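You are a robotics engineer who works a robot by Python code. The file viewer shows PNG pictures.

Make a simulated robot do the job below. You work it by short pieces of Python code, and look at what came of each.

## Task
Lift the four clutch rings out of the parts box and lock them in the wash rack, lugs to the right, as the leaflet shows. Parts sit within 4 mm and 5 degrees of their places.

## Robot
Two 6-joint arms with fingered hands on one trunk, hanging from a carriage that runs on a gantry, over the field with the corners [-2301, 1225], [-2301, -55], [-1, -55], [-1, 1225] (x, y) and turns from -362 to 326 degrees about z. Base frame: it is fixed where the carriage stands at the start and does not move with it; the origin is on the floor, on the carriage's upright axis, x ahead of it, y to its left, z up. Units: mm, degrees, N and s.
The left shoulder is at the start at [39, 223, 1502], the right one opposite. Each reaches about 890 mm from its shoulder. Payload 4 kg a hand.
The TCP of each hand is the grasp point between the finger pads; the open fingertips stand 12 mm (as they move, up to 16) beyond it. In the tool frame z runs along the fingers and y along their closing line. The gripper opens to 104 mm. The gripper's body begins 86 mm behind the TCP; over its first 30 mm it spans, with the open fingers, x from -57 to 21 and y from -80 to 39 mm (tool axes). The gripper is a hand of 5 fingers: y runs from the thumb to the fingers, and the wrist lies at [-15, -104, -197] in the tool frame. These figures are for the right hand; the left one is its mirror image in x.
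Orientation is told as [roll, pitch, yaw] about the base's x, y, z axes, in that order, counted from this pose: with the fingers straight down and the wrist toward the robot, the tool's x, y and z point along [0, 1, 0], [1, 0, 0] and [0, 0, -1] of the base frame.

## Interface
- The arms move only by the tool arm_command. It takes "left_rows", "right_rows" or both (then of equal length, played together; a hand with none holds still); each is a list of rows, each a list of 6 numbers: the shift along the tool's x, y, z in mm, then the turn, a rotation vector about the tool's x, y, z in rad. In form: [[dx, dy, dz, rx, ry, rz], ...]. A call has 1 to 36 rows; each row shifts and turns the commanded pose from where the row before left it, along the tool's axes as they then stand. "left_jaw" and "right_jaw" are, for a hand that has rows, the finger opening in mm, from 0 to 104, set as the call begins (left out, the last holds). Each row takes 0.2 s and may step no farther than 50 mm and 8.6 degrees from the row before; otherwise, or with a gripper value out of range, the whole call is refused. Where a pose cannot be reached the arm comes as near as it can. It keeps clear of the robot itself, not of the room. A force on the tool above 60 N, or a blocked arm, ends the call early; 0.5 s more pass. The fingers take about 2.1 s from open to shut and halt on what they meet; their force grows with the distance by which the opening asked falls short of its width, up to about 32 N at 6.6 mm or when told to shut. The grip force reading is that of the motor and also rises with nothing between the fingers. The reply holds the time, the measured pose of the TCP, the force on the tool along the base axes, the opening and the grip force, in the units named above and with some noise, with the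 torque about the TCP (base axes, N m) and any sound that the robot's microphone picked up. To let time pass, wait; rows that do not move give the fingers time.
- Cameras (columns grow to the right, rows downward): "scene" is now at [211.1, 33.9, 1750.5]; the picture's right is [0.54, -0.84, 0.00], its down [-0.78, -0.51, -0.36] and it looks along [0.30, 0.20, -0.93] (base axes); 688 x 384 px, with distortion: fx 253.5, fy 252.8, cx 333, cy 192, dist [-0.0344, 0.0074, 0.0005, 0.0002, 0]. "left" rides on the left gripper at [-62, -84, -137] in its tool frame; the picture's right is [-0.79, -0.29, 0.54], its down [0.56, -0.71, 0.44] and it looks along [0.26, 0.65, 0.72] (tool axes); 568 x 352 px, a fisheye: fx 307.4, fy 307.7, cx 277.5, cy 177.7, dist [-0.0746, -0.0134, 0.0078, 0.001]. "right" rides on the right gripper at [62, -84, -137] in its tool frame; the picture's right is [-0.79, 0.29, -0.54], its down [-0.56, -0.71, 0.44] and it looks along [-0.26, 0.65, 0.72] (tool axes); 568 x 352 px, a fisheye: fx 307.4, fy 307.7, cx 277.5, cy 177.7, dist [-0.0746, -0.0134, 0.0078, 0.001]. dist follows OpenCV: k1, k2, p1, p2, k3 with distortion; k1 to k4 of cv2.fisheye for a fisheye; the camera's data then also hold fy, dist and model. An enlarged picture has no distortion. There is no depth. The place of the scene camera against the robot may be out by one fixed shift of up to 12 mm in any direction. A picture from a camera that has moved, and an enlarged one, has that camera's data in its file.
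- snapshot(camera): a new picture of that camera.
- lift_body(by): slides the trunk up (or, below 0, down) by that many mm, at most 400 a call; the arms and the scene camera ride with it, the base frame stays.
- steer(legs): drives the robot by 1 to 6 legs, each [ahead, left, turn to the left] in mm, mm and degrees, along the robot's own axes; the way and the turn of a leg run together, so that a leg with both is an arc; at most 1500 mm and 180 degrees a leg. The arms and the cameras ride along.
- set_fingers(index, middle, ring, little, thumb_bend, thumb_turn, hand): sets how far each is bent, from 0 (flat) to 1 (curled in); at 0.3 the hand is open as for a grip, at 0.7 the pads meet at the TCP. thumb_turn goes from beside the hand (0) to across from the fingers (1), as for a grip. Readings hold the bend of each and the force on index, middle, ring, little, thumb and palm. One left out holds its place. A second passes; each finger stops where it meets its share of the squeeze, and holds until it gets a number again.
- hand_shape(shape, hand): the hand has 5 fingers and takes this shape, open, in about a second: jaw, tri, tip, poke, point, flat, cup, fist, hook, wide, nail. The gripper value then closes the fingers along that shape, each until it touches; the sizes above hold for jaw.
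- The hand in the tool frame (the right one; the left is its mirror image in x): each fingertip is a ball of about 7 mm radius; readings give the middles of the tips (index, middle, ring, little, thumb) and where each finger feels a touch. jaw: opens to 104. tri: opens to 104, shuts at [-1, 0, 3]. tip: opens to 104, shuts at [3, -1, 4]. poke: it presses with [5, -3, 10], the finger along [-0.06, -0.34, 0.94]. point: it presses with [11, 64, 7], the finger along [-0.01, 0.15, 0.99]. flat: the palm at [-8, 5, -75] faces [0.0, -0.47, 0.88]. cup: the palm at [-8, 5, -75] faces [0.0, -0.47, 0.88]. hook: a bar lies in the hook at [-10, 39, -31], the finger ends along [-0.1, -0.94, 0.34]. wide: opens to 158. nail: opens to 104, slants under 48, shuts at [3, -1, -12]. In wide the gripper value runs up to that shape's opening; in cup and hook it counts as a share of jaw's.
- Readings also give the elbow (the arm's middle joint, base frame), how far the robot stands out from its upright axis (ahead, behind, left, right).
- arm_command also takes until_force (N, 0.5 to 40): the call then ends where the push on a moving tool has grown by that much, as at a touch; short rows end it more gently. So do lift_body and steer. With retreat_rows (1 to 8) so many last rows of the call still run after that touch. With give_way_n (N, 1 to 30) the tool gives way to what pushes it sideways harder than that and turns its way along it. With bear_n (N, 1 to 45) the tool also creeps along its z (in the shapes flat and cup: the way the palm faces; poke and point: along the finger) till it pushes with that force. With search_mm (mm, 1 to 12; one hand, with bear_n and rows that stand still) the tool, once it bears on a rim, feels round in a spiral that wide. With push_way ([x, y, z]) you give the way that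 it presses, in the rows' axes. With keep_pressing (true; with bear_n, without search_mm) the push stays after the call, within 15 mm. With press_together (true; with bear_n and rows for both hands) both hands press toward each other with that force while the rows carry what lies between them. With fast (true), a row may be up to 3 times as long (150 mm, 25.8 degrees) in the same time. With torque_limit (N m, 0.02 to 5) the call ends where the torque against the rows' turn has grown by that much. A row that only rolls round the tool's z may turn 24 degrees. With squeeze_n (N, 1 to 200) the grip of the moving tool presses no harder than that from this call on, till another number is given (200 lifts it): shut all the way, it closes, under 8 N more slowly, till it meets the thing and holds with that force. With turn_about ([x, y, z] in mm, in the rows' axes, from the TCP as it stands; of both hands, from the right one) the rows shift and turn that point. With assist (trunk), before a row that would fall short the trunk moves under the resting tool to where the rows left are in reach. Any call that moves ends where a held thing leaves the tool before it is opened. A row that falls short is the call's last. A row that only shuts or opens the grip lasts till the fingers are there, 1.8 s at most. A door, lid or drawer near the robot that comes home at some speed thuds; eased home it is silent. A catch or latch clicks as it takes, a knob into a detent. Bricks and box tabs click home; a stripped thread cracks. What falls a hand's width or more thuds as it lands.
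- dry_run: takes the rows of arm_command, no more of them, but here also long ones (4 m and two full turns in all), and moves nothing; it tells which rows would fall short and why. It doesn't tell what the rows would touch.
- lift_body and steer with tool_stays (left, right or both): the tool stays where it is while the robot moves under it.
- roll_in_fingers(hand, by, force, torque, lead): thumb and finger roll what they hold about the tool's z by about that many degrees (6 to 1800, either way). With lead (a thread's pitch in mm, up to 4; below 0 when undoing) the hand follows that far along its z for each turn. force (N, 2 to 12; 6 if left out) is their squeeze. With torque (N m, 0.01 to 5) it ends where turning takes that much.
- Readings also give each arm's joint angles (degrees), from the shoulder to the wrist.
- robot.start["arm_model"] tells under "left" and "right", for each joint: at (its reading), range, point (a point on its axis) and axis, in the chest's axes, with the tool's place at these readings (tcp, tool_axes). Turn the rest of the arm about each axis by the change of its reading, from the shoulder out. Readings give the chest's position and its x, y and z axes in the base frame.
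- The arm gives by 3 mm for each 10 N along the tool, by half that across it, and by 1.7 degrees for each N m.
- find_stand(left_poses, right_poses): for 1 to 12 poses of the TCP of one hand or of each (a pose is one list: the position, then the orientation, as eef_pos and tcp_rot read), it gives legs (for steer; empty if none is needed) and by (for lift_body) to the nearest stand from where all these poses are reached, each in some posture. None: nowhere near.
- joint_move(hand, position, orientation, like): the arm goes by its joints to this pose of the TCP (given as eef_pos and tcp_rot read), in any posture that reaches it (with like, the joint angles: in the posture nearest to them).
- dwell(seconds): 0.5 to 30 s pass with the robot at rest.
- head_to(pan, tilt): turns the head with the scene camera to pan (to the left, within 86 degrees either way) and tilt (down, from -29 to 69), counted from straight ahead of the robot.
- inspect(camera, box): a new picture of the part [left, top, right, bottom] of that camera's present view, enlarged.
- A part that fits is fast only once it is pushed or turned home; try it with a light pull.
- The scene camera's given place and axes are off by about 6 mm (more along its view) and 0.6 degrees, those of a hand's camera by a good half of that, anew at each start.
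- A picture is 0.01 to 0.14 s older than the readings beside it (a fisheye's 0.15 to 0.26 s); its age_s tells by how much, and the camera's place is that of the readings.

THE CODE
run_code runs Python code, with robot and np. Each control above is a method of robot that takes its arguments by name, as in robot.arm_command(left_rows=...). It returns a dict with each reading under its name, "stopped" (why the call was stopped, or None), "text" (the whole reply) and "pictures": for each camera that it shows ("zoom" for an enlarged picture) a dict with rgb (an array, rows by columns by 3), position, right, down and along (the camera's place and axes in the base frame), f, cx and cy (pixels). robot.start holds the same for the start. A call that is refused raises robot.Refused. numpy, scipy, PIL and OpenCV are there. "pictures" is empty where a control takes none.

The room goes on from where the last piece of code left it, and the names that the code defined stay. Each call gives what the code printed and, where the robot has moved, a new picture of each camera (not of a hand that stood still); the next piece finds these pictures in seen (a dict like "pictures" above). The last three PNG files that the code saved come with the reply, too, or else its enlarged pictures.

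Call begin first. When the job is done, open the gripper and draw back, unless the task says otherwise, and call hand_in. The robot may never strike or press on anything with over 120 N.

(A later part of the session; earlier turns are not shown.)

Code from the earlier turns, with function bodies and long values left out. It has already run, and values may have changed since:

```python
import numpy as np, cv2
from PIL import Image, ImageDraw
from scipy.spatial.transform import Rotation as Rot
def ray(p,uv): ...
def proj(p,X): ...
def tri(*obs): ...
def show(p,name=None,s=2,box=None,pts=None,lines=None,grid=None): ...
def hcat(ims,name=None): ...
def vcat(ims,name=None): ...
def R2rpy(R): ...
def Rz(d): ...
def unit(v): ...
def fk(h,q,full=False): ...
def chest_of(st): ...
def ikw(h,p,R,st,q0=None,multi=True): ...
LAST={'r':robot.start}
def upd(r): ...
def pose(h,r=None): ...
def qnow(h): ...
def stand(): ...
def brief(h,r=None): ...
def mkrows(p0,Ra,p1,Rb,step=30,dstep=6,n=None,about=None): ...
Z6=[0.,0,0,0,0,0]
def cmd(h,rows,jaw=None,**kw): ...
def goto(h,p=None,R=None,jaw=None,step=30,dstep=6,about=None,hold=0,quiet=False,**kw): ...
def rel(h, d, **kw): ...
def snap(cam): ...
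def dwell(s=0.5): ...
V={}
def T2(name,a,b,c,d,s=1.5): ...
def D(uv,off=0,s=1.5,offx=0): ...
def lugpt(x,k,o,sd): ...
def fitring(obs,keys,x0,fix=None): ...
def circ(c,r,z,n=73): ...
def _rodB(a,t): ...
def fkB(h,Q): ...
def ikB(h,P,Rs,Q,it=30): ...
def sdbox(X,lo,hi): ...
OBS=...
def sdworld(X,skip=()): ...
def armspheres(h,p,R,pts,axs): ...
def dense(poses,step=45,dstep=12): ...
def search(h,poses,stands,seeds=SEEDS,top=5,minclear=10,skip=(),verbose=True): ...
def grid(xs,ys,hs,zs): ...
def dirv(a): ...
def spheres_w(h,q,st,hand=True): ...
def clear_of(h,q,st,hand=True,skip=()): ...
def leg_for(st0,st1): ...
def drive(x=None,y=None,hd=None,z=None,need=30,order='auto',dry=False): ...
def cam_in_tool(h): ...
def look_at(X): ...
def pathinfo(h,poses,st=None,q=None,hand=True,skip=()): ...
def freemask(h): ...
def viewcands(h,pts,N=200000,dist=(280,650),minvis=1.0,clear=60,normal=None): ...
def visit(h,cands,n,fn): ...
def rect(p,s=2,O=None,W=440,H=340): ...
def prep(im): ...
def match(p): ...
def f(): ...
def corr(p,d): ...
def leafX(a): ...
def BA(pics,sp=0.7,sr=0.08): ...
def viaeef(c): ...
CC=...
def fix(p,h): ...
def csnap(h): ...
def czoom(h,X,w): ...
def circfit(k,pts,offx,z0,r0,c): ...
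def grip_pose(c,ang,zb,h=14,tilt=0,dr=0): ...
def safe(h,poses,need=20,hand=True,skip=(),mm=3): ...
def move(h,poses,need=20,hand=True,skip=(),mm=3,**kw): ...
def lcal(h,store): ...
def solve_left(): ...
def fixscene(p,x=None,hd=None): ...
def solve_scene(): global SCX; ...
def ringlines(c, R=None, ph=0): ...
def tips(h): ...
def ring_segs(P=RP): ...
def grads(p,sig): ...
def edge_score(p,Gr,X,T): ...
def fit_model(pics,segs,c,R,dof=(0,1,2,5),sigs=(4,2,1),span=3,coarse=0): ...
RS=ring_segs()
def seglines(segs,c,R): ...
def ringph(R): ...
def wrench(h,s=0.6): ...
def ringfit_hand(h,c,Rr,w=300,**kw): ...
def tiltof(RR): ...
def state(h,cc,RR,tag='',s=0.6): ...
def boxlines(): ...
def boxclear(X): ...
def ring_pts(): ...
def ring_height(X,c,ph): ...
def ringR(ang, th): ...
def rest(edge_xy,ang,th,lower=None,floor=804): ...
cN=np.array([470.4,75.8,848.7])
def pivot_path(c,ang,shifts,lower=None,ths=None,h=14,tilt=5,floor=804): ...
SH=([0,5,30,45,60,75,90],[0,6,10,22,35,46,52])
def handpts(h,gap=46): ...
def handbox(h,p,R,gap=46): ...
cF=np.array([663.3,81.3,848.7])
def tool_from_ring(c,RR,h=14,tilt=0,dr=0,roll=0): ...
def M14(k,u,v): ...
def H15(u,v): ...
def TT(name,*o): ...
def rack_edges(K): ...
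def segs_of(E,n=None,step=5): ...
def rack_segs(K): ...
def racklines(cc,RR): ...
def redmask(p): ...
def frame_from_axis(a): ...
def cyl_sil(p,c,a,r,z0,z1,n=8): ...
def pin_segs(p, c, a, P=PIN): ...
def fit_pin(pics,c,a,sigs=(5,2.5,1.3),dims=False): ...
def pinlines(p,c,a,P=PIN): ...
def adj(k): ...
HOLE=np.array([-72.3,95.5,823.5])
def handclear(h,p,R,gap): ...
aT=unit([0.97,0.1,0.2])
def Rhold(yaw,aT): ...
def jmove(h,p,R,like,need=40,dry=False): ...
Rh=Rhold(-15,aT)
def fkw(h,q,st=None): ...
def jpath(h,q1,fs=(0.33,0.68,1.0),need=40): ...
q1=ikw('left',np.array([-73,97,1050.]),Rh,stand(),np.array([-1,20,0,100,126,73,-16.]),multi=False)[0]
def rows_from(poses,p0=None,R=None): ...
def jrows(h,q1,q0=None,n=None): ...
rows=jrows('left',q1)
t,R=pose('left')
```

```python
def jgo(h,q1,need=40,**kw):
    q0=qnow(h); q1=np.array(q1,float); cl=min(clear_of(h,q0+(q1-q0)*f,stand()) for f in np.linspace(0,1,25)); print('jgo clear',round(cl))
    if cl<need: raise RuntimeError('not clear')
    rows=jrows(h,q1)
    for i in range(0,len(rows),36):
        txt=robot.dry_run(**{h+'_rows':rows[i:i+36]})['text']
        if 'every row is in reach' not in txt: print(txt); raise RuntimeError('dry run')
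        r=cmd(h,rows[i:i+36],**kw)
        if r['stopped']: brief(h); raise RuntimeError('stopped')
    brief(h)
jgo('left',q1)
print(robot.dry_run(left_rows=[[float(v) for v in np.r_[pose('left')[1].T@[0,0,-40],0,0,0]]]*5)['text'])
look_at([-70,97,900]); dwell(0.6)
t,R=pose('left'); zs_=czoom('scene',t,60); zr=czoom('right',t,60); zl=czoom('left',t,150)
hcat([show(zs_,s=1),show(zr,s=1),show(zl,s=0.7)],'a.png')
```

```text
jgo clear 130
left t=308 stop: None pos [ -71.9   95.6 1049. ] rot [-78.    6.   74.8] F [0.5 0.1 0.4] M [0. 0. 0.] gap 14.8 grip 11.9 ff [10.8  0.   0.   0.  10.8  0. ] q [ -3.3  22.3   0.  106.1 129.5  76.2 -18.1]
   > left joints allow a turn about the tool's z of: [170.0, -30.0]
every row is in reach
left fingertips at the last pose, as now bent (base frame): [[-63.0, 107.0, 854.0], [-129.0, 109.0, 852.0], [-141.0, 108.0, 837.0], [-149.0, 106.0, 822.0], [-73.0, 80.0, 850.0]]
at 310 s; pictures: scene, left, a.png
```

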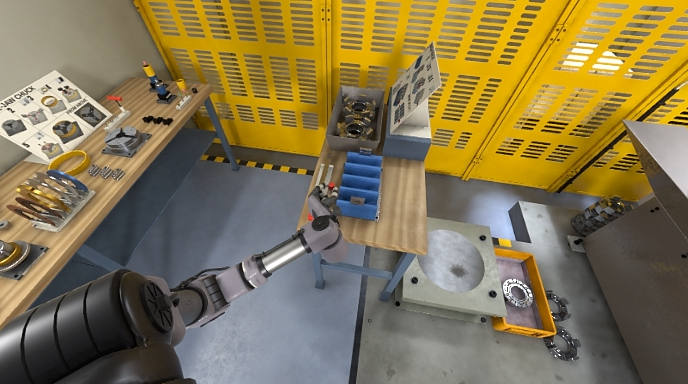

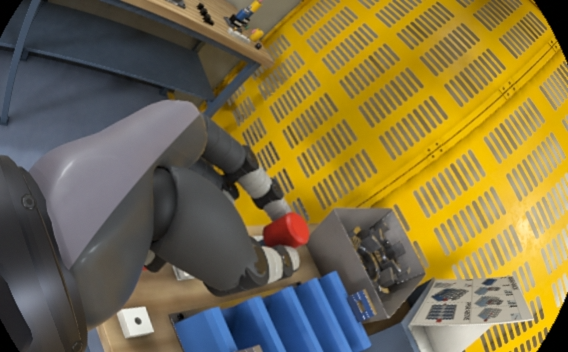

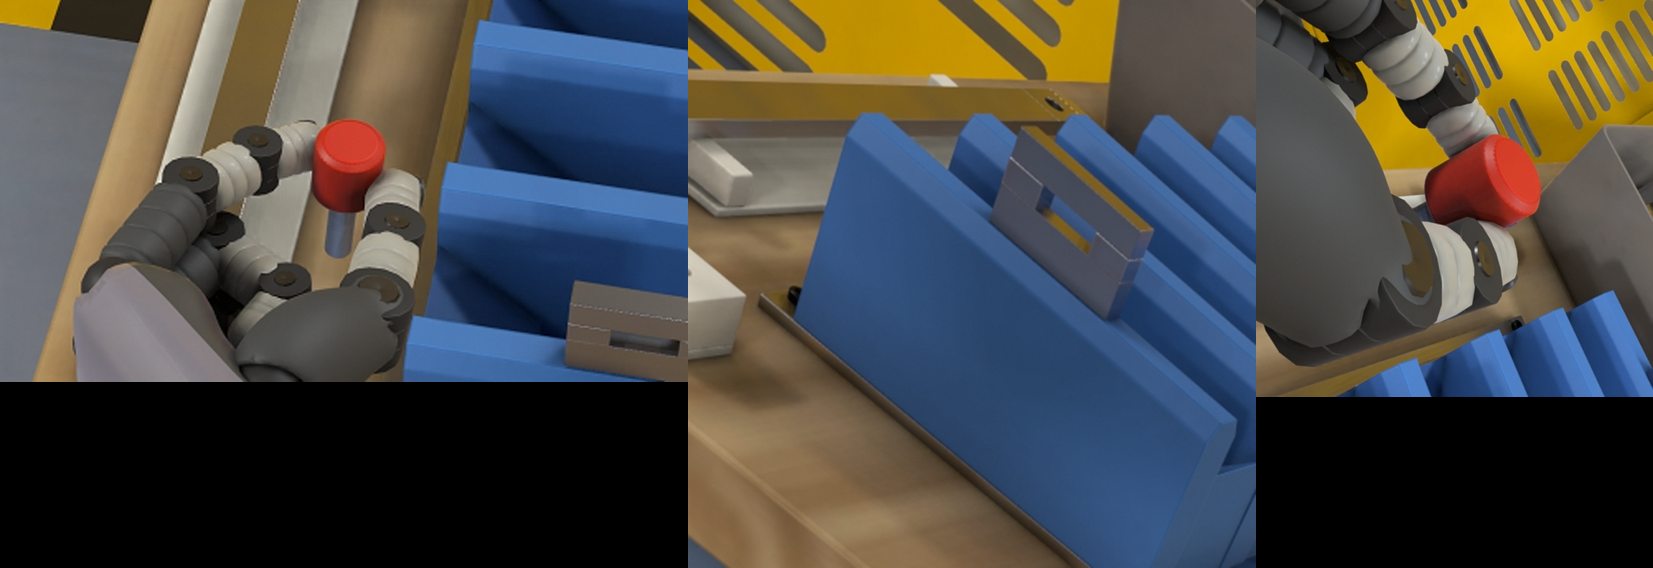

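```python
def aim_pose(h,X,cp=None,uv=None):
    t,R=pose(h); full=csnap(h); uv=uv or ((160,130) if h=='right' else (408,130)); cp=full['position'] if cp is None else np.array(cp,float)
    A=Rot.align_vectors([unit(np.array(X)-cp)],[ray(full,uv)])[0].as_matrix(); R2=A@R; return cp-R2@CC[h][0],R2
move('left',[([-76,100,925],Rh)],need=0,hand=False)
for cp in [[-400,-250,1100],[-450,-300,1150],[-500,-300,1150],None]:
    pr,Rr_=aim_pose('right',[-72,95,880],cp); inf=pathinfo('right',[(pr,Rr_)]); print(cp,pr,inf)
    if inf and inf['mm']>5 and inf['cl']>50: break
move('right',[(pr,Rr_)]); dwell(0.6)
t,R=pose('left'); zs_=czoom('scene',t+[0,0,-40],90); zr=czoom('right',t+[0,0,-50],100); zl=czoom('left',t,150)
c0=t+R@[-5,-1,2.5]
for pics in [[zl],[zs_,zr]]:
    pcx,pax,_,s=fit_pin(pics,c0,R@aT,sigs=(6,3,1.5)); print(R.T@(pcx-t),R.T@pax,pax,s)
hcat([show(z,s=1,lines=pinlines(z,pcx,pax)+[circ(HOLE,4.5,HOLE[2])]) for z in (zs_,zr,zl)],'a.png')
```

```text
path {'q': array([  0.5,  13.9,   0. ,  80.7, 114.1,  63.4,   0.9]), 'mm': 37, 'cl': 129, 'sv': 71}
left t=311 stop: None pos [-76.8  98.2 925.8] rot [-78.5   5.7  75.1] F [0.4 0.2 0.7] M [-0.03  0.05  0.03] gap 14.8 grip 12.8 ff [10.7  0.1  0.   0.  10.7  0.1] q [  0.4  13.6   0.   80.9 113.8  63.6   1. ]
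   > left joints allow a turn about the tool's z of: [220.0, -50.0]
[-400, -250, 1100] [-279.5  -218.39  994.54] {'q': array([ 37.8, -21.1,   0. ,  52.3,  43.6, -73.5, -57.1]), 'mm': 2, 'cl': 215, 'sv': 58}
[-450, -300, 1150] [-331.48 -270.73 1041.66] {'q': array([ 33.7, -16.1,   0. ,  71.1,  44.5, -86.8, -48.9]), 'mm': 7, 'cl': 288, 'sv': 65}
path {'q': array([ 33.7, -16.1,   0. ,  71.1,  44.5, -86.8, -48.9]), 'mm': 7, 'cl': 288, 'sv': 65}
right t=314 stop: None pos [-332.3 -271.3 1042.3] rot [ 19.9 -20.7  19.1] F [-0.4  0.1  0.1] M [ 0.    0.01 -0.02] gap 70.8 grip 0.1 ff [0.  0.  0.  0.1 0.1 0.1] q [ 33.4 -16.    0.   71.6  44.5 -87.  -48.6]
   > right joints allow a turn about the tool's z of: [0.0, -40.0]
[-7.74 -5.35 -4.22] [0.71 0.4  0.58] [ 0.49  0.2  -0.85] 0.6443408237506454
[-4.45  3.22  3.66] [0.98 0.16 0.15] [-0.03  0.07 -1.  ] 0.7969465523227196
at 315 s; pictures: scene, right, left, a.png
```

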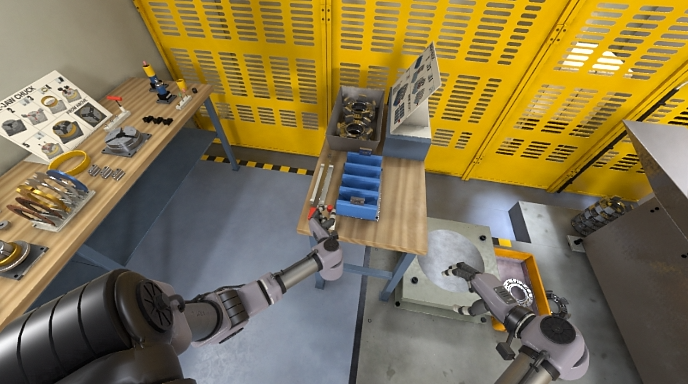

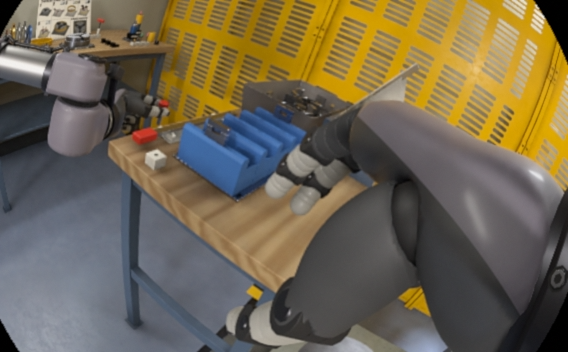

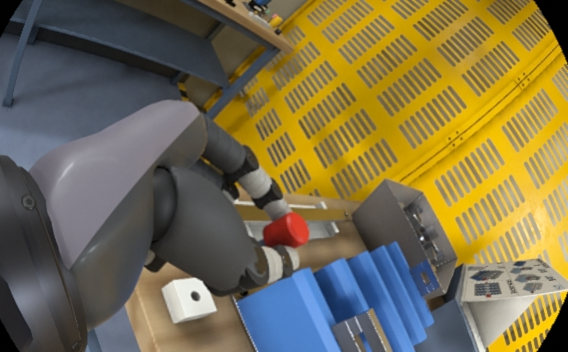

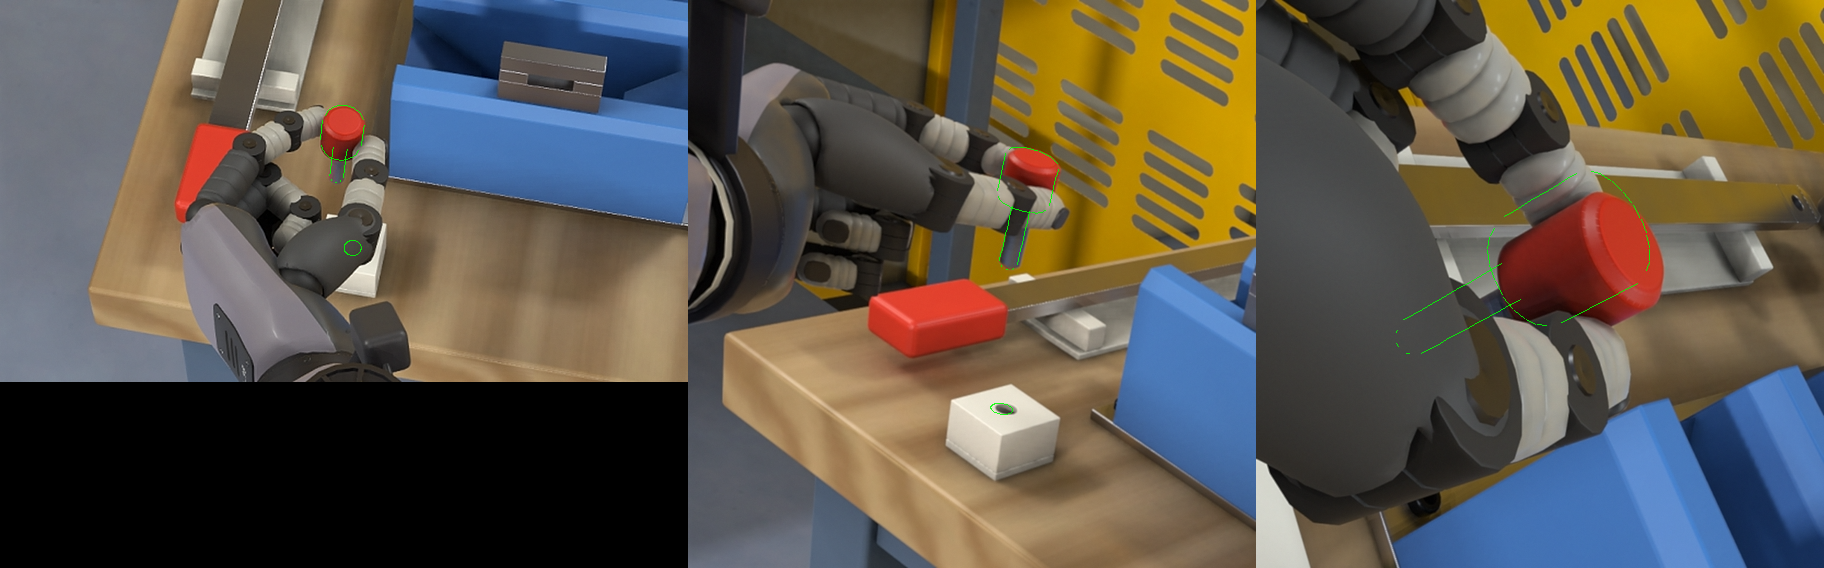

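```python
aT=unit(R.T@pax); cT=np.array([-4.5,-0.3,2.8]); tipT=cT+aT*40.2
Rh=Rhold(-15,aT)
goto('left',HOLE+[0.7,-0.5,25]-Rh@tipT,Rh,step=15)
goto('left',HOLE+[0.7,-0.5,6]-Rh@tipT,Rh,step=6,until_force=2); dwell(0.6)
t,R=pose('left'); zs_=czoom('scene',HOLE+[0,0,15],58); zr=czoom('right',HOLE+[0,0,15],50); zl=czoom('left',HOLE+[0,0,15],130)
print(t+R@tipT)
hcat([show(z,s=1.1,lines=pinlines(z,t+R@cT,R@aT)+[circ(HOLE,4.5,HOLE[2])]) for z in (zs_,zr,zl)],'a.png')
```

```text
left t=316 stop: None pos [-75.6  95.8 883.6] rot [-81.4   9.4  75.1] F [-0.6  0.4  0.2] M [ 0.01 -0.03  0.02] gap 14.8 grip 12.3 ff [10.8  0.1  0.1  0.  10.7  0. ] q [  5.   11.1   0.   67.  105.9  59.4  15.5]
   > left joints allow a turn about the tool's z of: [40.0, -50.0]
left t=317 stop: None pos [-72.9  97.9 865.4] rot [-81.1   9.1  75.1] F [-0.1  0.1 -0.6] M [ 0.05  0.02 -0.03] gap 14.8 grip 12.2 ff [10.7  0.   0.   0.  10.8  0. ] q [  7.8  10.2   0.   59.9 102.6  58.3  20. ]
   > left joints allow a turn about the tool's z of: [20.0, -60.0]
[-69.43  97.56 829.41]
at 318 s; pictures: scene, left
```

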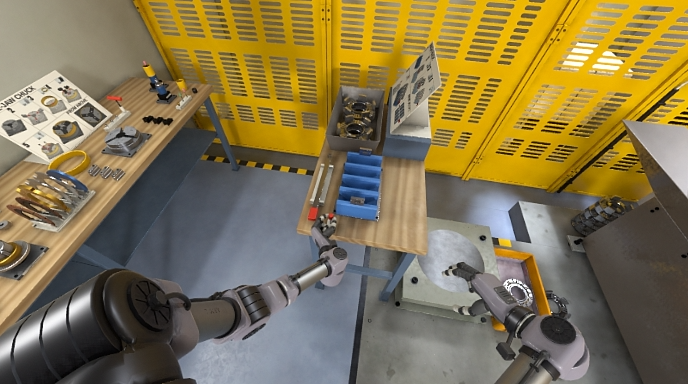

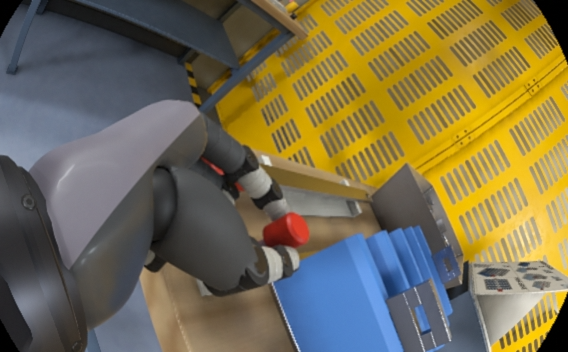

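View /workdir/runs/start0/a.png

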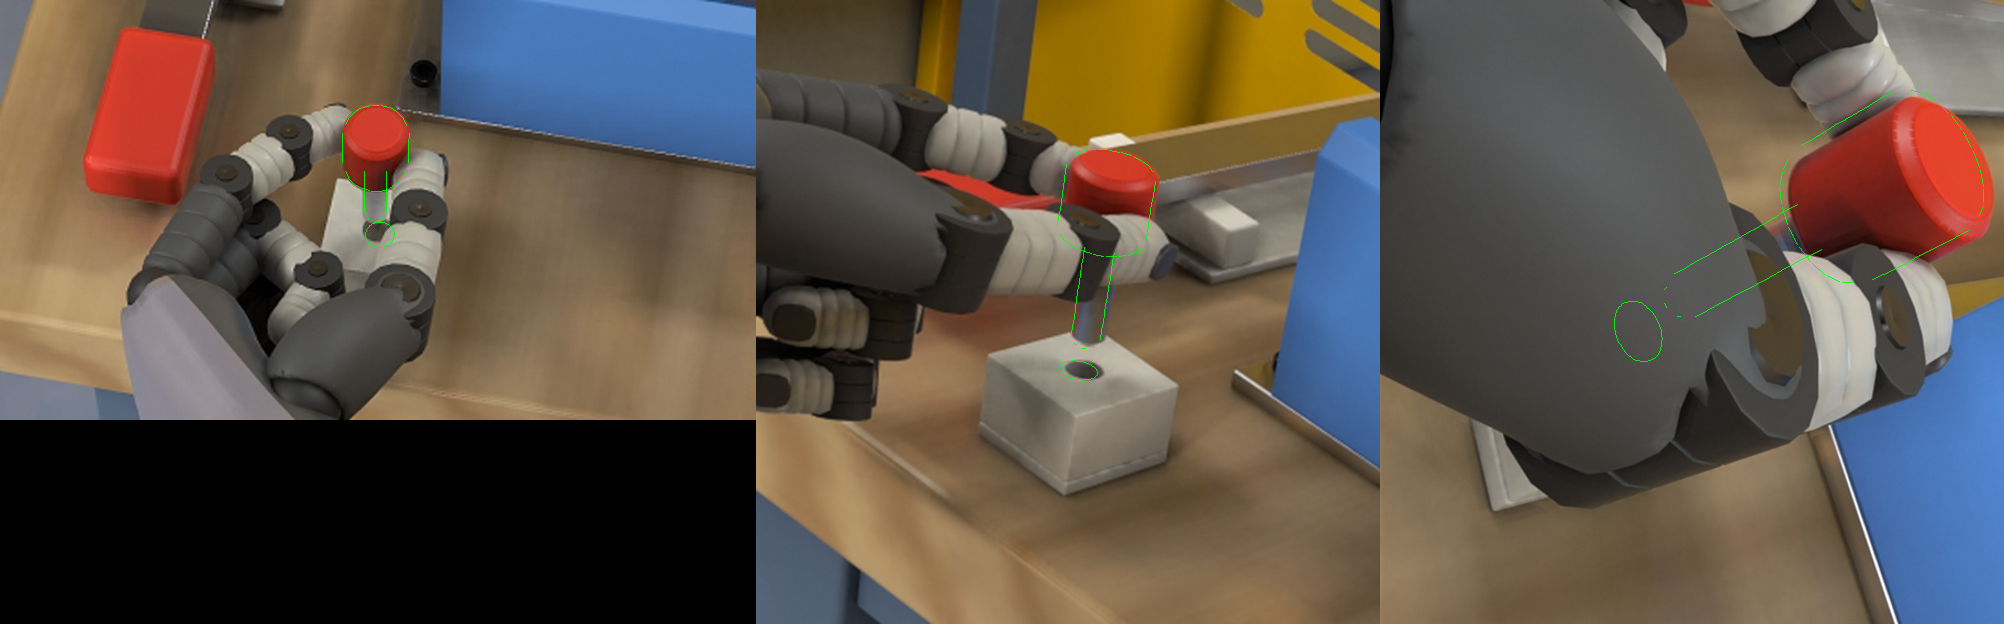

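```python
k=2007/2000
def U(u,v,ox,s): return ((u*k-ox+.5)/s-.5,(v*k+.5)/s-.5)
tipX,e1=tri((zs_,U(375.5,214,0,1.1)),(zr,U(1089,339,756,1.1))); holeX,e2=tri((zs_,U(378,232,0,1.1)),(zr,U(1083,370,756,1.1)))
print(tipX,e1,holeX,e2,holeX-tipX)
d=holeX-tipX
rel('left',[d[0],d[1],d[2]+2.5],quiet=True,step=2); dwell(0.6); brief('left')
zs_=czoom('scene',HOLE+[0,0,15],58); zr=czoom('right',HOLE+[0,0,15],50)
def crop(z,X,w,s,**kw):
    u,v=proj(z,np.array(X,float)); return show(z,s=s,box=[int(u-w),int(v-w),int(u+w),int(v+w)],**kw)
hcat([crop(zs_,HOLE+[0,0,8],70,5,grid=10),crop(zr,HOLE+[0,0,8],70,5,grid=10)],'a.png')
```

```text
[-68.74  96.76 830.5 ] [2.0, 2.6] [-70.25  95.66 822.32] [2.1, 2.7] [-1.51 -1.09 -8.19]
left t=319 stop: None pos [-76.7  95.2 859.7] rot [-81.1   9.1  75.1] F [ 0.4 -0.2 -0.5] M [-0.01 -0.03 -0.01] gap 14.8 grip 12.0 ff [10.6  0.   0.   0.1 10.8  0.1] q [  8.5   9.7   0.   57.9 101.3  58.2  21.5]
at 319 s; pictures: scene, left, a.png
```

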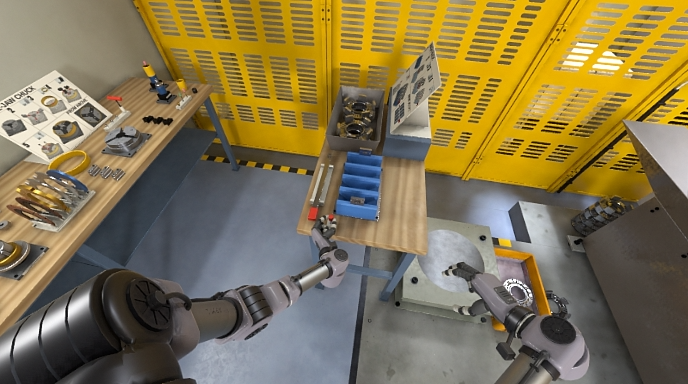

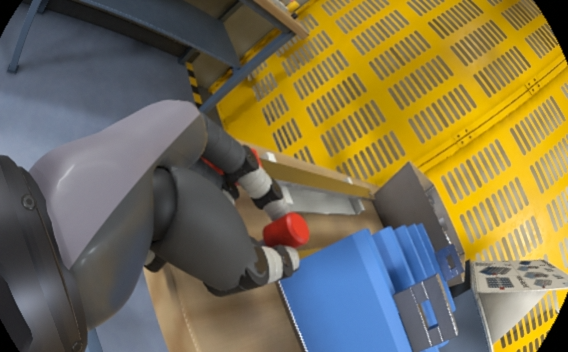

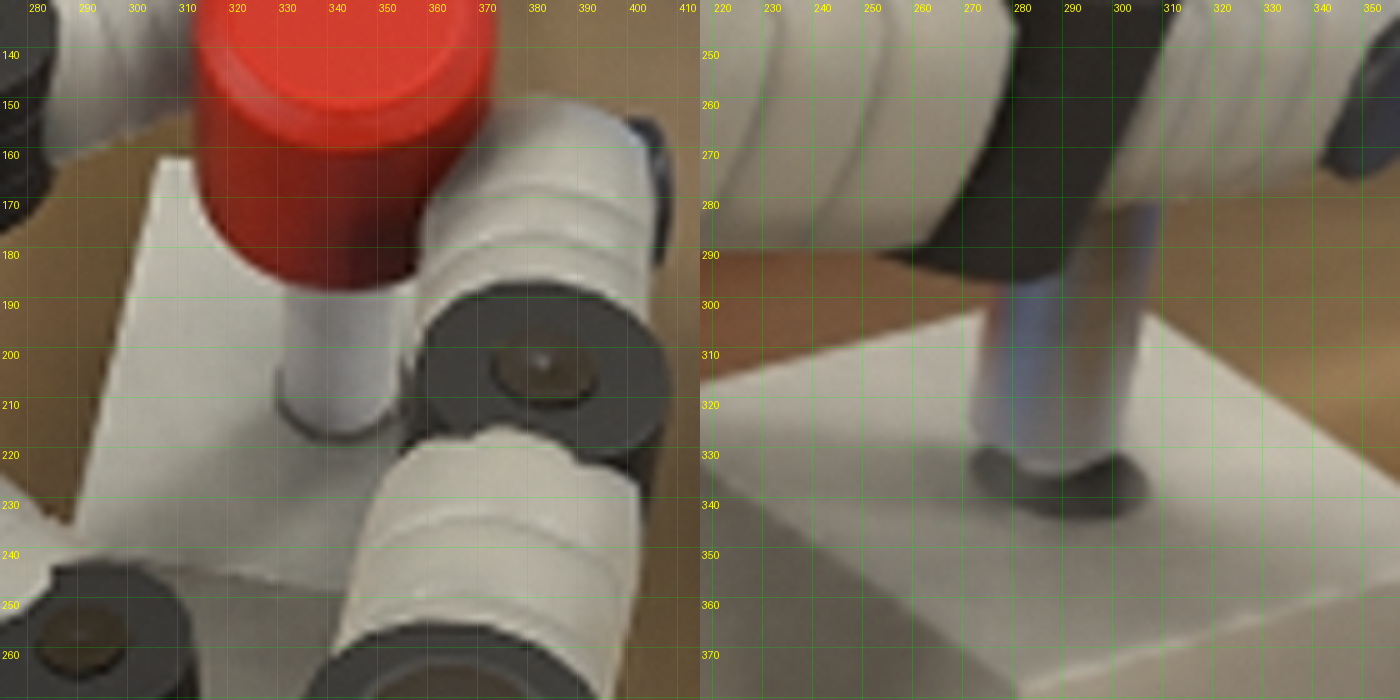

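```python
def shift(h,d,n=1,**kw):
    R=pose(h)[1]; return cmd(h,[[float(v) for v in np.r_[R.T@np.array(d,float)/n,0,0,0]]]*n,**kw)
shift('left',[1.2,0,0])
shift('left',[0,0,-7],4,until_force=2); dwell(0.5); brief('left')
zs_=czoom('scene',HOLE+[0,0,15],58); zr=czoom('right',HOLE+[0,0,15],60)
hcat([crop(zs_,HOLE+[0,0,12],110,2.5),show(zr,s=1)],'a.png')
```

```text
left t=322 stop: None pos [-74.7  95.9 856. ] rot [-81.1   9.1  75.1] F [0.3 0.6 0.9] M [-0.01  0.01  0.01] gap 14.9 grip 12.0 ff [12.   0.1  0.1  0.  11.5  0.1] q [  9.5   9.5   0.   55.4 100.2  57.9  23.2]
at 322 s; pictures: scene, left, a.png
```

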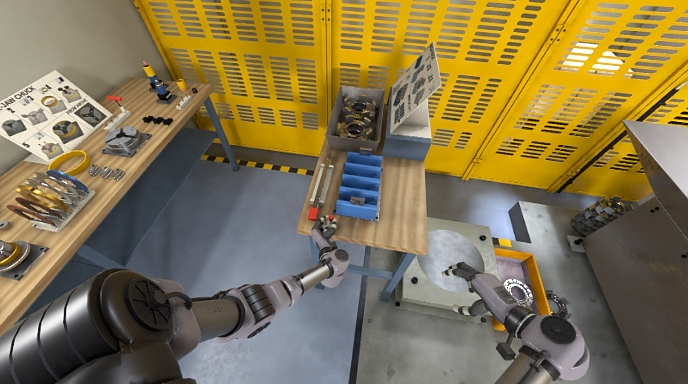

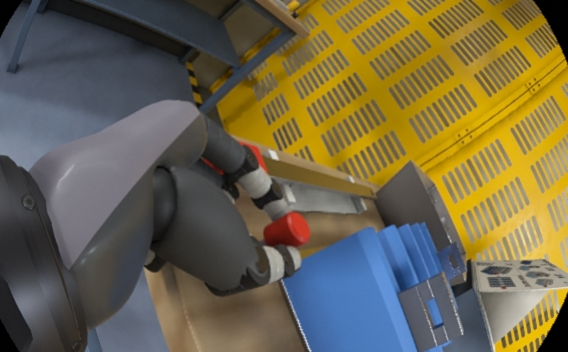

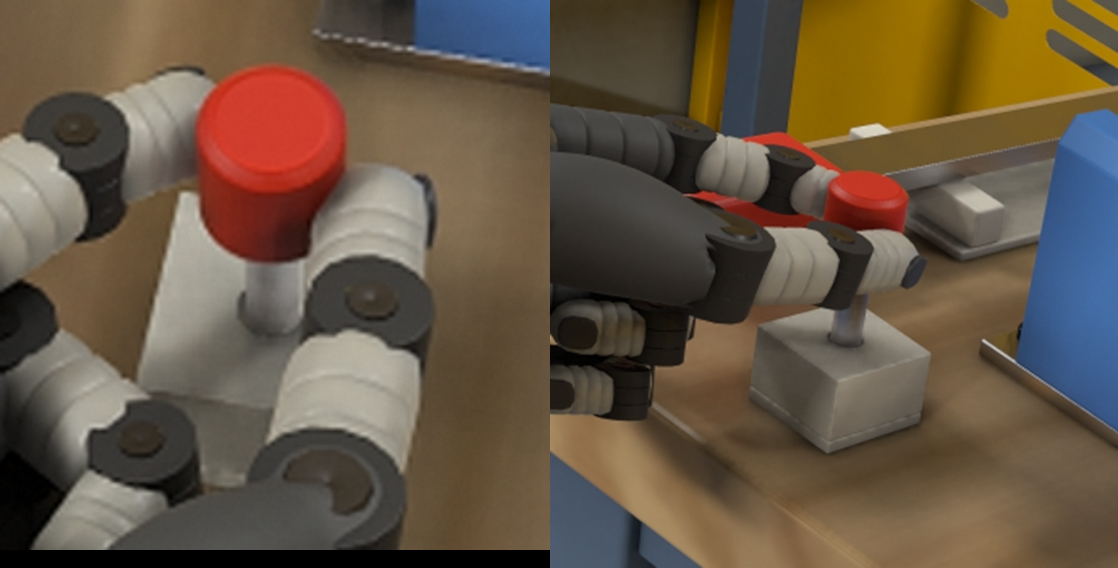

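```python
shift('left',[0,0,-10],5,until_force=3); dwell(0.5); brief('left'); print(LAST['r']['left_mean force'])
zs_=czoom('scene',HOLE+[0,0,15],58); zr=czoom('right',HOLE+[0,0,15],60)
hcat([crop(zs_,HOLE+[0,0,12],110,2.5),show(zr,s=1)],'a.png')
```

```text
left t=323 stop: None pos [-74.3  93.9 846.3] rot [-81.1   9.1  75.1] F [ 0.2 -0.2 -0.8] M [ 0.01  0.04 -0.02] gap 14.9 grip 11.6 ff [11.5  0.   0.   0.1 11.2  0.1] q [11.7  9.   0.  50.1 97.5 57.4 26.9]
[0.17, 0.31, 0.08]
at 323 s; pictures: scene, left, a.png
```

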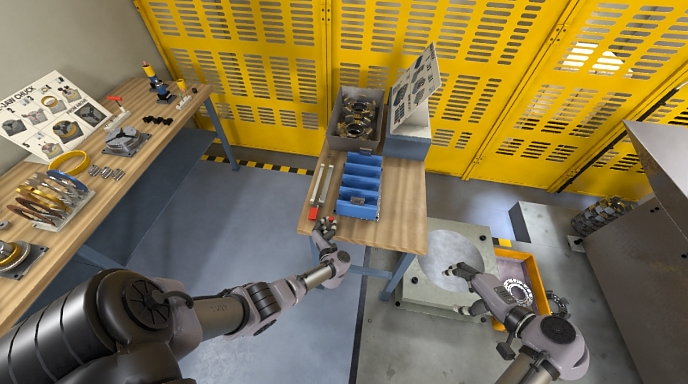

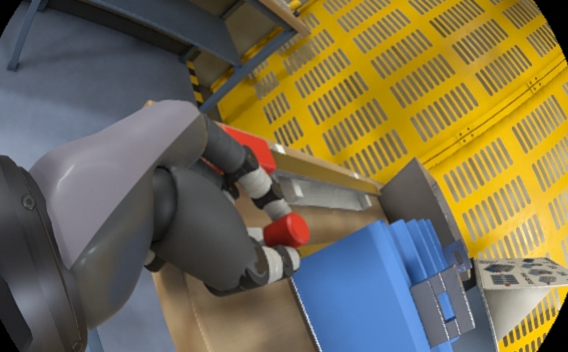

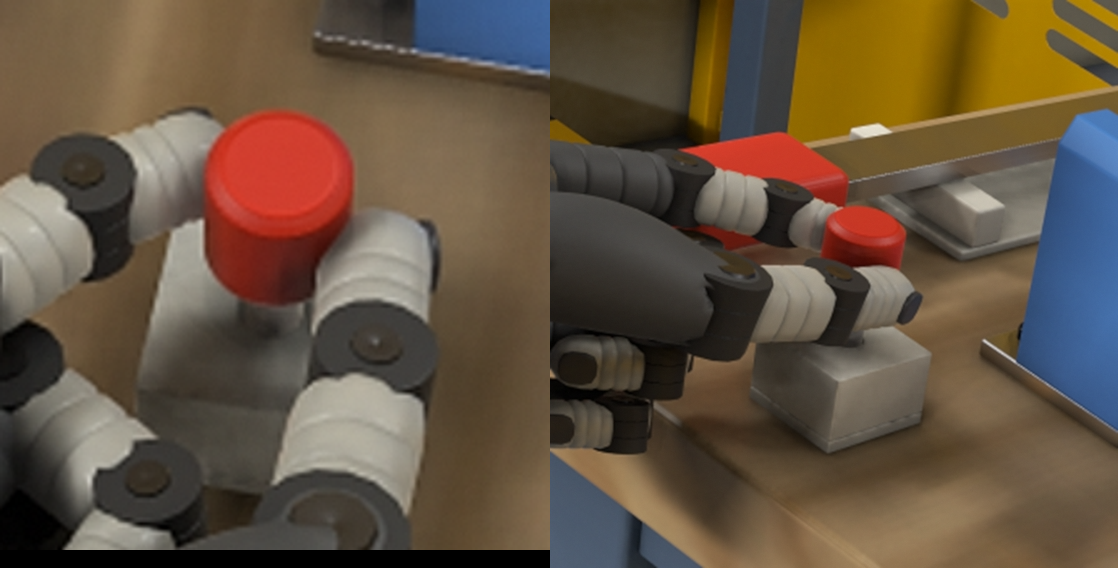

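```python
cmd('left',[Z6]*5,jaw=38); brief('left')
shift('left',[-40,10,15],4,until_force=3); shift('left',[-40,20,140],6); dwell(0.5); brief('left')
zs_=czoom('scene',HOLE+[0,0,15],58); zr=czoom('right',HOLE+[0,0,15],60)
pcH,paH,_,s=fit_pin([zs_,zr],HOLE+[0,0,20],np.array([0,0,-1.]),sigs=(6,3,1.5)); print(pcH,paH,s)
hcat([crop(zs_,HOLE+[0,0,12],110,2.5,lines=pinlines(zs_,pcH,paH)),show(zr,s=1,lines=pinlines(zr,pcH,paH))],'a.png')
```

```text
left t=325 stop: None pos [-74.3  93.8 846.3] rot [-81.1   9.1  75.1] F [-0.3 -1.  -0.1] M [-0.01  0.02  0.  ] gap 38.4 grip 0.0 ff [0.  0.  0.1 0.  0.  0.1] q [11.7  9.   0.  50.2 97.6 57.4 26.8]
   > left joints allow a turn about the tool's z of: [10.0, -60.0]
left t=330 stop: None pos [-155.2  126.  1000.4] rot [-81.1   9.1  75.1] F [ 0.4  0.1 -0.5] M [-0.02 -0.03 -0.01] gap 38.4 grip 0.1 ff [0.  0.  0.  0.1 0.  0. ] q [-16.1  15.    0.  110.7 119.   72.8  -6.2]
[-69.22  97.1  841.59] [ 0.01 -0.   -1.  ] 0.7843409079025359
at 330 s; pictures: scene, left, a.png
```

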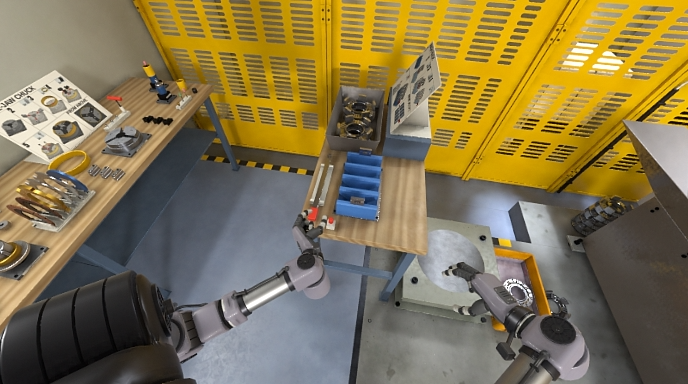

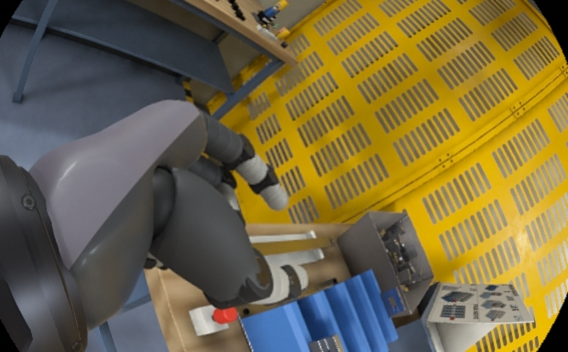

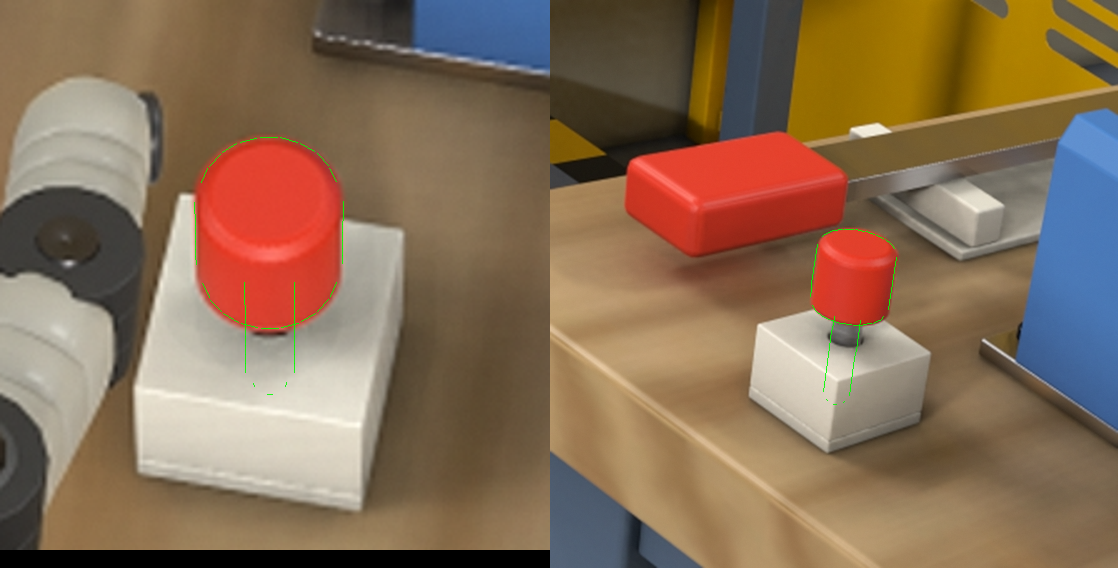

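```python
QPARK=np.array([0,36.5,0,129.4,61.5,-77,-21.])
shift('left',[0,0,100],4)
jgo('left',QPARK)
OBS['bar']=([-75,150,800],[310,210,828]); OBS['pin']=([-90,78,800],[-54,113,853])
def ring_up(c,yaw): return np.array(c,float),ringR(yaw,90)   # back-face centre, lugs point against yaw
def place_pose(i,dz=0,h=14,tilt=5):
    x=133+(1.5-i)*69+22.3; return tool_from_ring(np.array([x,6.2,907+dz]),ringR(0,90),h,tilt)
G=grid(np.arange(-750,-99,100),[-50,50,150,250],np.arange(0,91,15),[1200,1300,1400,1500,1600])
for i in [0,3]:
    print('slot',i); p,R=place_pose(i)
    search('right',[(p+[0,0,140],R),(p,R),(p+[-60,0,10],R)],G,seeds=[[0,0,0,100,-60,-60,-100],[0,0,0,100,-100,-60,-70]],top=5,minclear=0)
G=grid([-3,-40,-80,-120,-160],np.arange(150,451,50),np.arange(25,61,5),[1450,1480,1510,1540])
P=pivot_path(cN,-41.55,SH,(np.r_[cN[:2],804.2],-41.55),tilt=5)
res=search('right',[(P[0][0]+[0,0,100],P[0][1])]+P+[(P[-1][0]+[0,0,30],P[-1][1])],G,seeds=[[-11,57,0,76,89,-82,-113]],top=8,minclear=0)
```

```text
jgo clear 219
left t=341 stop: None pos [-275.1  -37.8 1099.5] rot [  0.  -10.  -95.2] F [0.4 1.  0.6] M [-0.02 -0.01 -0.02] gap 38.4 grip 0.1 ff [0.  0.  0.1 0.  0.1 0.1] q [  0.3  36.5   0.  129.2  61.7 -77.2 -21.2]
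   > left joints allow a turn about the tool's z of: [50.0, -70.0]
slot 0
  n 181
   [-550.  250.   30. 1400.] mm 36 sv 51 cl 46 [   4.   40.    0.   96.    4.  -52. -136.] [  -6.   30.    0.   87.  -15.  -35. -125.]
   [-550.  250.   30. 1300.] mm 36 sv 60 cl 45 [   8.   50.    0.  106.   13.  -65. -134.] [  -9.   41.    0.  104.   -4.  -50. -125.]
   [-650.  150.   45. 1300.] mm 48 sv 54 cl 38 [   7.   59.    0.   92.   14.  -60. -124.] [  -7.   49.    0.   92.   -4.  -50. -111.]
   [-550.   50.   45. 1400.] mm 44 sv 62 cl 31 [   5.   32.    0.  100.  -13.  -66. -125.] [  -5.   21.    0.   90.  -31.  -50. -113.]
   [-650.  -50.   60. 1300.] mm 42 sv 58 cl 30 [  11.   54.    0.   91.    3.  -73. -117.] [  -1.   42.    0.   90.  -12.  -65. -106.]
slot 3
  n 152
   [-750.  -50.   60. 1400.] mm 40 sv 66 cl 88 [  -7.   45.    0.  104.  -11.  -75. -104.] [-11.  26.   0.  92. -32. -61. -98.]
   [-750.   50.   45. 1400.] mm 43 sv 62 cl 88 [   4.   32.    0.  101.  -13.  -67. -125.] [  -6.   20.    0.   91.  -31.  -50. -113.]
   [-750.  250.   30. 1400.] mm 37 sv 51 cl 88 [   2.   41.    0.   98.    3.  -52. -134.] [  -8.   30.    0.   88.  -15.  -35. -124.]
   [-750.  250.   30. 1300.] mm 36 sv 56 cl 88 [   6.   51.    0.  108.   13.  -65. -132.] [ -10.   42.    0.  106.   -4.  -51. -123.]
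   [-650.  -50.   60. 1500.] mm 34 sv 61 cl 88 [ -15.   24.    0.  103.  -33.  -68. -101.] [-15.  11.   0.  82. -55. -52. -84.]
  n 76
   [ -80.  250.   50. 1480.] mm 27 sv 36 cl 39 [ -26.   70.    0.   77.  110.  -71. -117.] [-23.   4.   0. 102. -54. -86. -79.]
   [  -3.  350.   40. 1510.] mm 24 sv 36 cl 39 [ -26.   64.    0.   78.  101.  -74. -123.] [-35.   1.   0. 102. -61. -72. -74.]
   [ -80.  200.   55. 1480.] mm 24 sv 36 cl 40 [ -36.   75.    0.   81.  119.  -61. -116.] [-20.   2.   0. 100. -55. -90. -78.]
   [ -40.  300.   45. 1480.] mm 23 sv 39 cl 40 [ -32.   72.    0.   81.  111.  -68. -120.] [-30.   1.   0. 106. -58. -80. -80.]
   [ -80.  150.   60. 1510.] mm 23 sv 41 cl 39 [ -34.   69.    0.   80.  114.  -60. -112.] [-16.   1.   0.  92. -55. -92. -72.]
   [ -40.  200.   60. 1540.] mm 23 sv 40 cl 39 [ -43.   68.    0.   80.  118.  -53. -120.] [-25.  -0.   0.  92. -57. -87. -65.]
   [ -80.  250.   45. 1480.] mm 23 sv 32 cl 39 [ -11.   60.    0.   76.   95.  -83. -113.] [-19.  -0.   0.  99. -59. -82. -83.]
   [ -80.  300.   40. 1450.] mm 22 sv 32 cl 39 [  -6.   61.    0.   74.   93.  -90. -116.] [-21.   3.   0. 106. -56. -81. -90.]
at 341 s; pictures: scene, left
```

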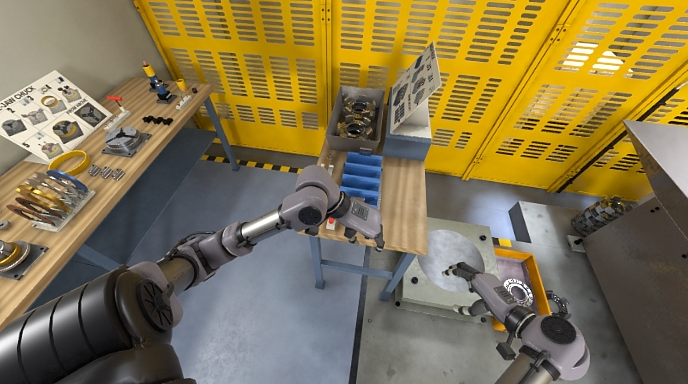

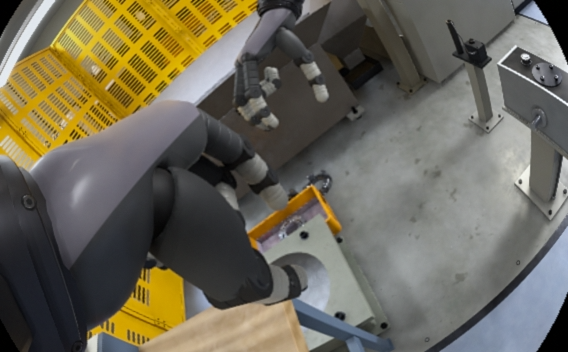

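```python
ST1=(-80,250,50,1480)
qh=ikw('right',P[0][0]+[0,0,110],P[0][1],ST1,np.array([-26,70,0,77,110,-71,-117.]),multi=False)[0]; print(qh)
drive(z=1600)
jgo('right',qh)
drive(-300,250,50,order='turnfirst')
drive(*ST1)
look_at([470,80,900]); dwell(0.6); brief('right')
z=czoom('right',cN+[0,0,20],230)
cc,RR,s=fit_model([z],RS,cN,Rz(-41.55),coarse=4); print(cc,ringph(RR),s)
# lower ring
cl_,Rl_,s=fit_model([z],RS,cc-[0,0,44.5],RR); print('lower?',cl_,ringph(Rl_),s)
zs_=czoom('scene',cN+[0,0,20],130)
hcat([show(z,s=1.3,lines=seglines(RS,cc,RR)),show(zs_,s=1.3)],'a.png')
```

```text
[ -29.34   72.86    0.     78.09  113.51  -68.96 -117.46]
drive clearance 288
stand [-770.9    88.2   -45.06 1599.5 ]
jgo clear 278
right t=350 stop: None pos [-1040.7  -489.   1093. ] rot [ 0.   4.7 43.4] F [0.5 0.7 0.2] M [ 0.02 -0.01  0.  ] gap 70.8 grip 0.0 ff [0.  0.1 0.  0.1 0.  0.1] q [ -29.5   73.     0.    78.   113.9  -69.  -117.7]
   > right joints allow a turn about the tool's z of: [30.0, -80.0]
drive clearance 132
stand [-302.8   248.9    49.38 1599.3 ]
drive clearance 36
stand [ -78.8   248.     49.48 1479.5 ]
right t=364 stop: None pos [518.9  23.5 971.9] rot [  0.    4.7 137.9] F [-0.4  0.6  1. ] M [ 0.    0.   -0.01] gap 70.8 grip 0.0 ff [0.  0.  0.  0.1 0.  0. ] q [ -29.2   72.7    0.    78.   113.5  -69.2 -117.5]
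[471.42  74.91 849.09] -41.771048114925364 0.9918268910166815
lower? [472.79  77.99 803.16] -40.994650028956165 0.4968254647657758
at 364 s; pictures: scene, right, left, a.png
```

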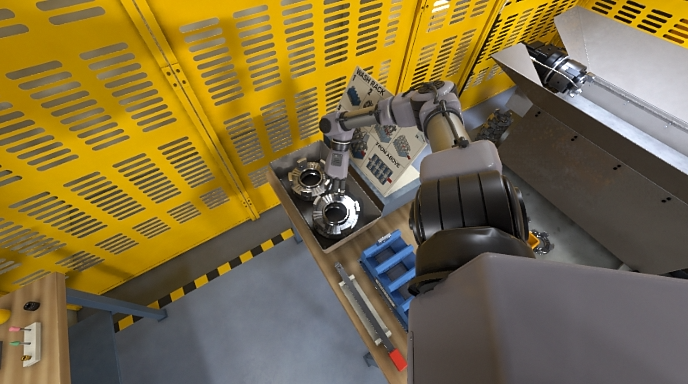

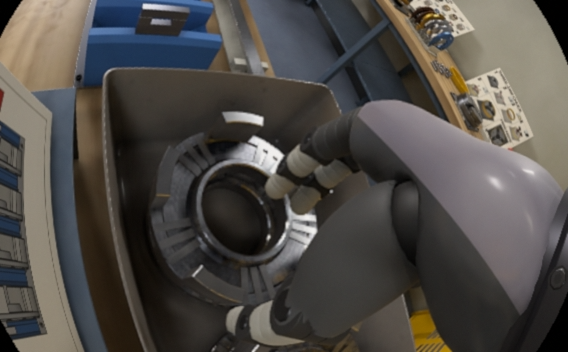

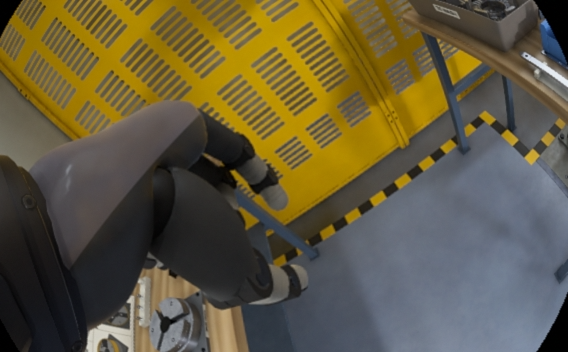

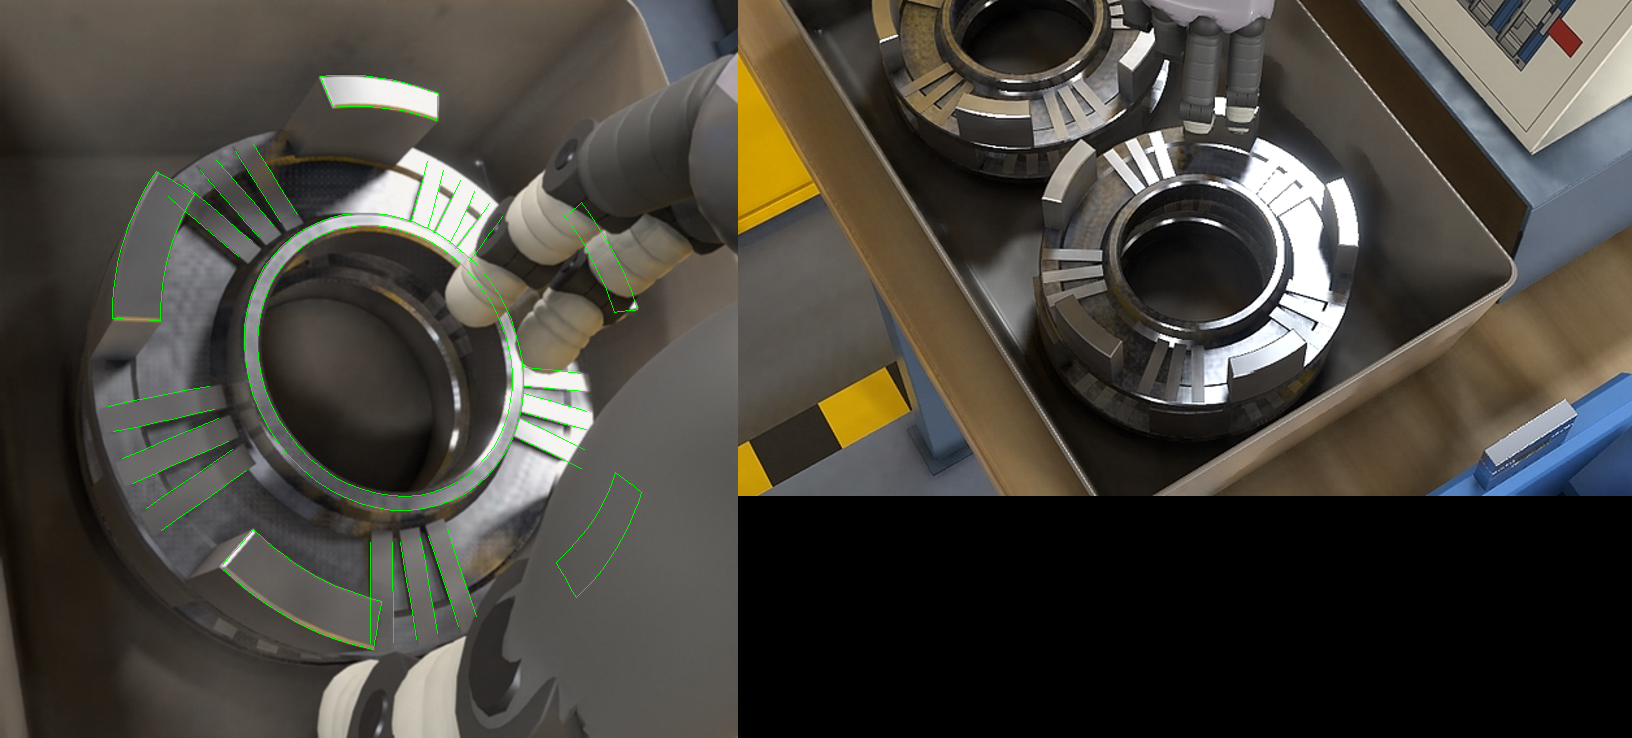

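```python
def unwrap(p,c,a0,a1,r=89,z0=800,z1=900,s=4,gain=2.5):
    A,Z=np.meshgrid(np.arange(a0,a1,1/(s*1.55)),np.arange(z1,z0,-1/s)); X=np.c_[c[0]+r*np.cos(np.radians(A.ravel())),c[1]+r*np.sin(np.radians(A.ravel())),Z.ravel()]
    uv=proj(p,X).reshape(*A.shape,2).astype(np.float32); im=cv2.remap(p['rgb'],uv[...,0],uv[...,1],cv2.INTER_CUBIC)
    im=Image.fromarray((255*np.clip(im/255.*gain,0,1)**0.8).astype(np.uint8)); d=ImageDraw.Draw(im,'RGBA')
    for a in range(int(np.ceil(a0/10)*10),int(a1),10): x=(a-a0)*s*1.55; d.line([(x,0),(x,12)],fill=(0,255,0)); d.line([(x,im.height-25),(x,im.height)],fill=(0,255,0)); d.text((x+2,12),str(a),fill=(255,255,0))
    for zz in [804,816,849,860,893]: d.line([(0,(z1-zz)*s),(20,(z1-zz)*s)],fill=(0,255,0))
    return im
zs1=czoom('scene',cN+[0,0,0],75); c_s,R_s,s=fit_model([zs1],RS,cc,RR,coarse=5); print(c_s,ringph(R_s),s)
zs2=czoom('scene',cF+[0,0,0],65); c_s2,R_s2,s=fit_model([zs2],RS,cF,Rz(-3.9),coarse=5); print(c_s2,ringph(R_s2),s)
def sh_(p,d): return dict(p,position=p['position']+d)
vcat([unwrap(sh_(zs1,cc-c_s),cc,70,240),unwrap(sh_(zs2,cF-c_s2),cF,90,240),unwrap(V['f2'],[666,79],110,240)],'a.png')
```

```text
[462.6   72.08 852.47] -41.69577531699035 1.280543781290134
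[655.68  75.7  853.62] -3.792238367970937 1.0435904509071283
at 364 s; pictures: a.png
```

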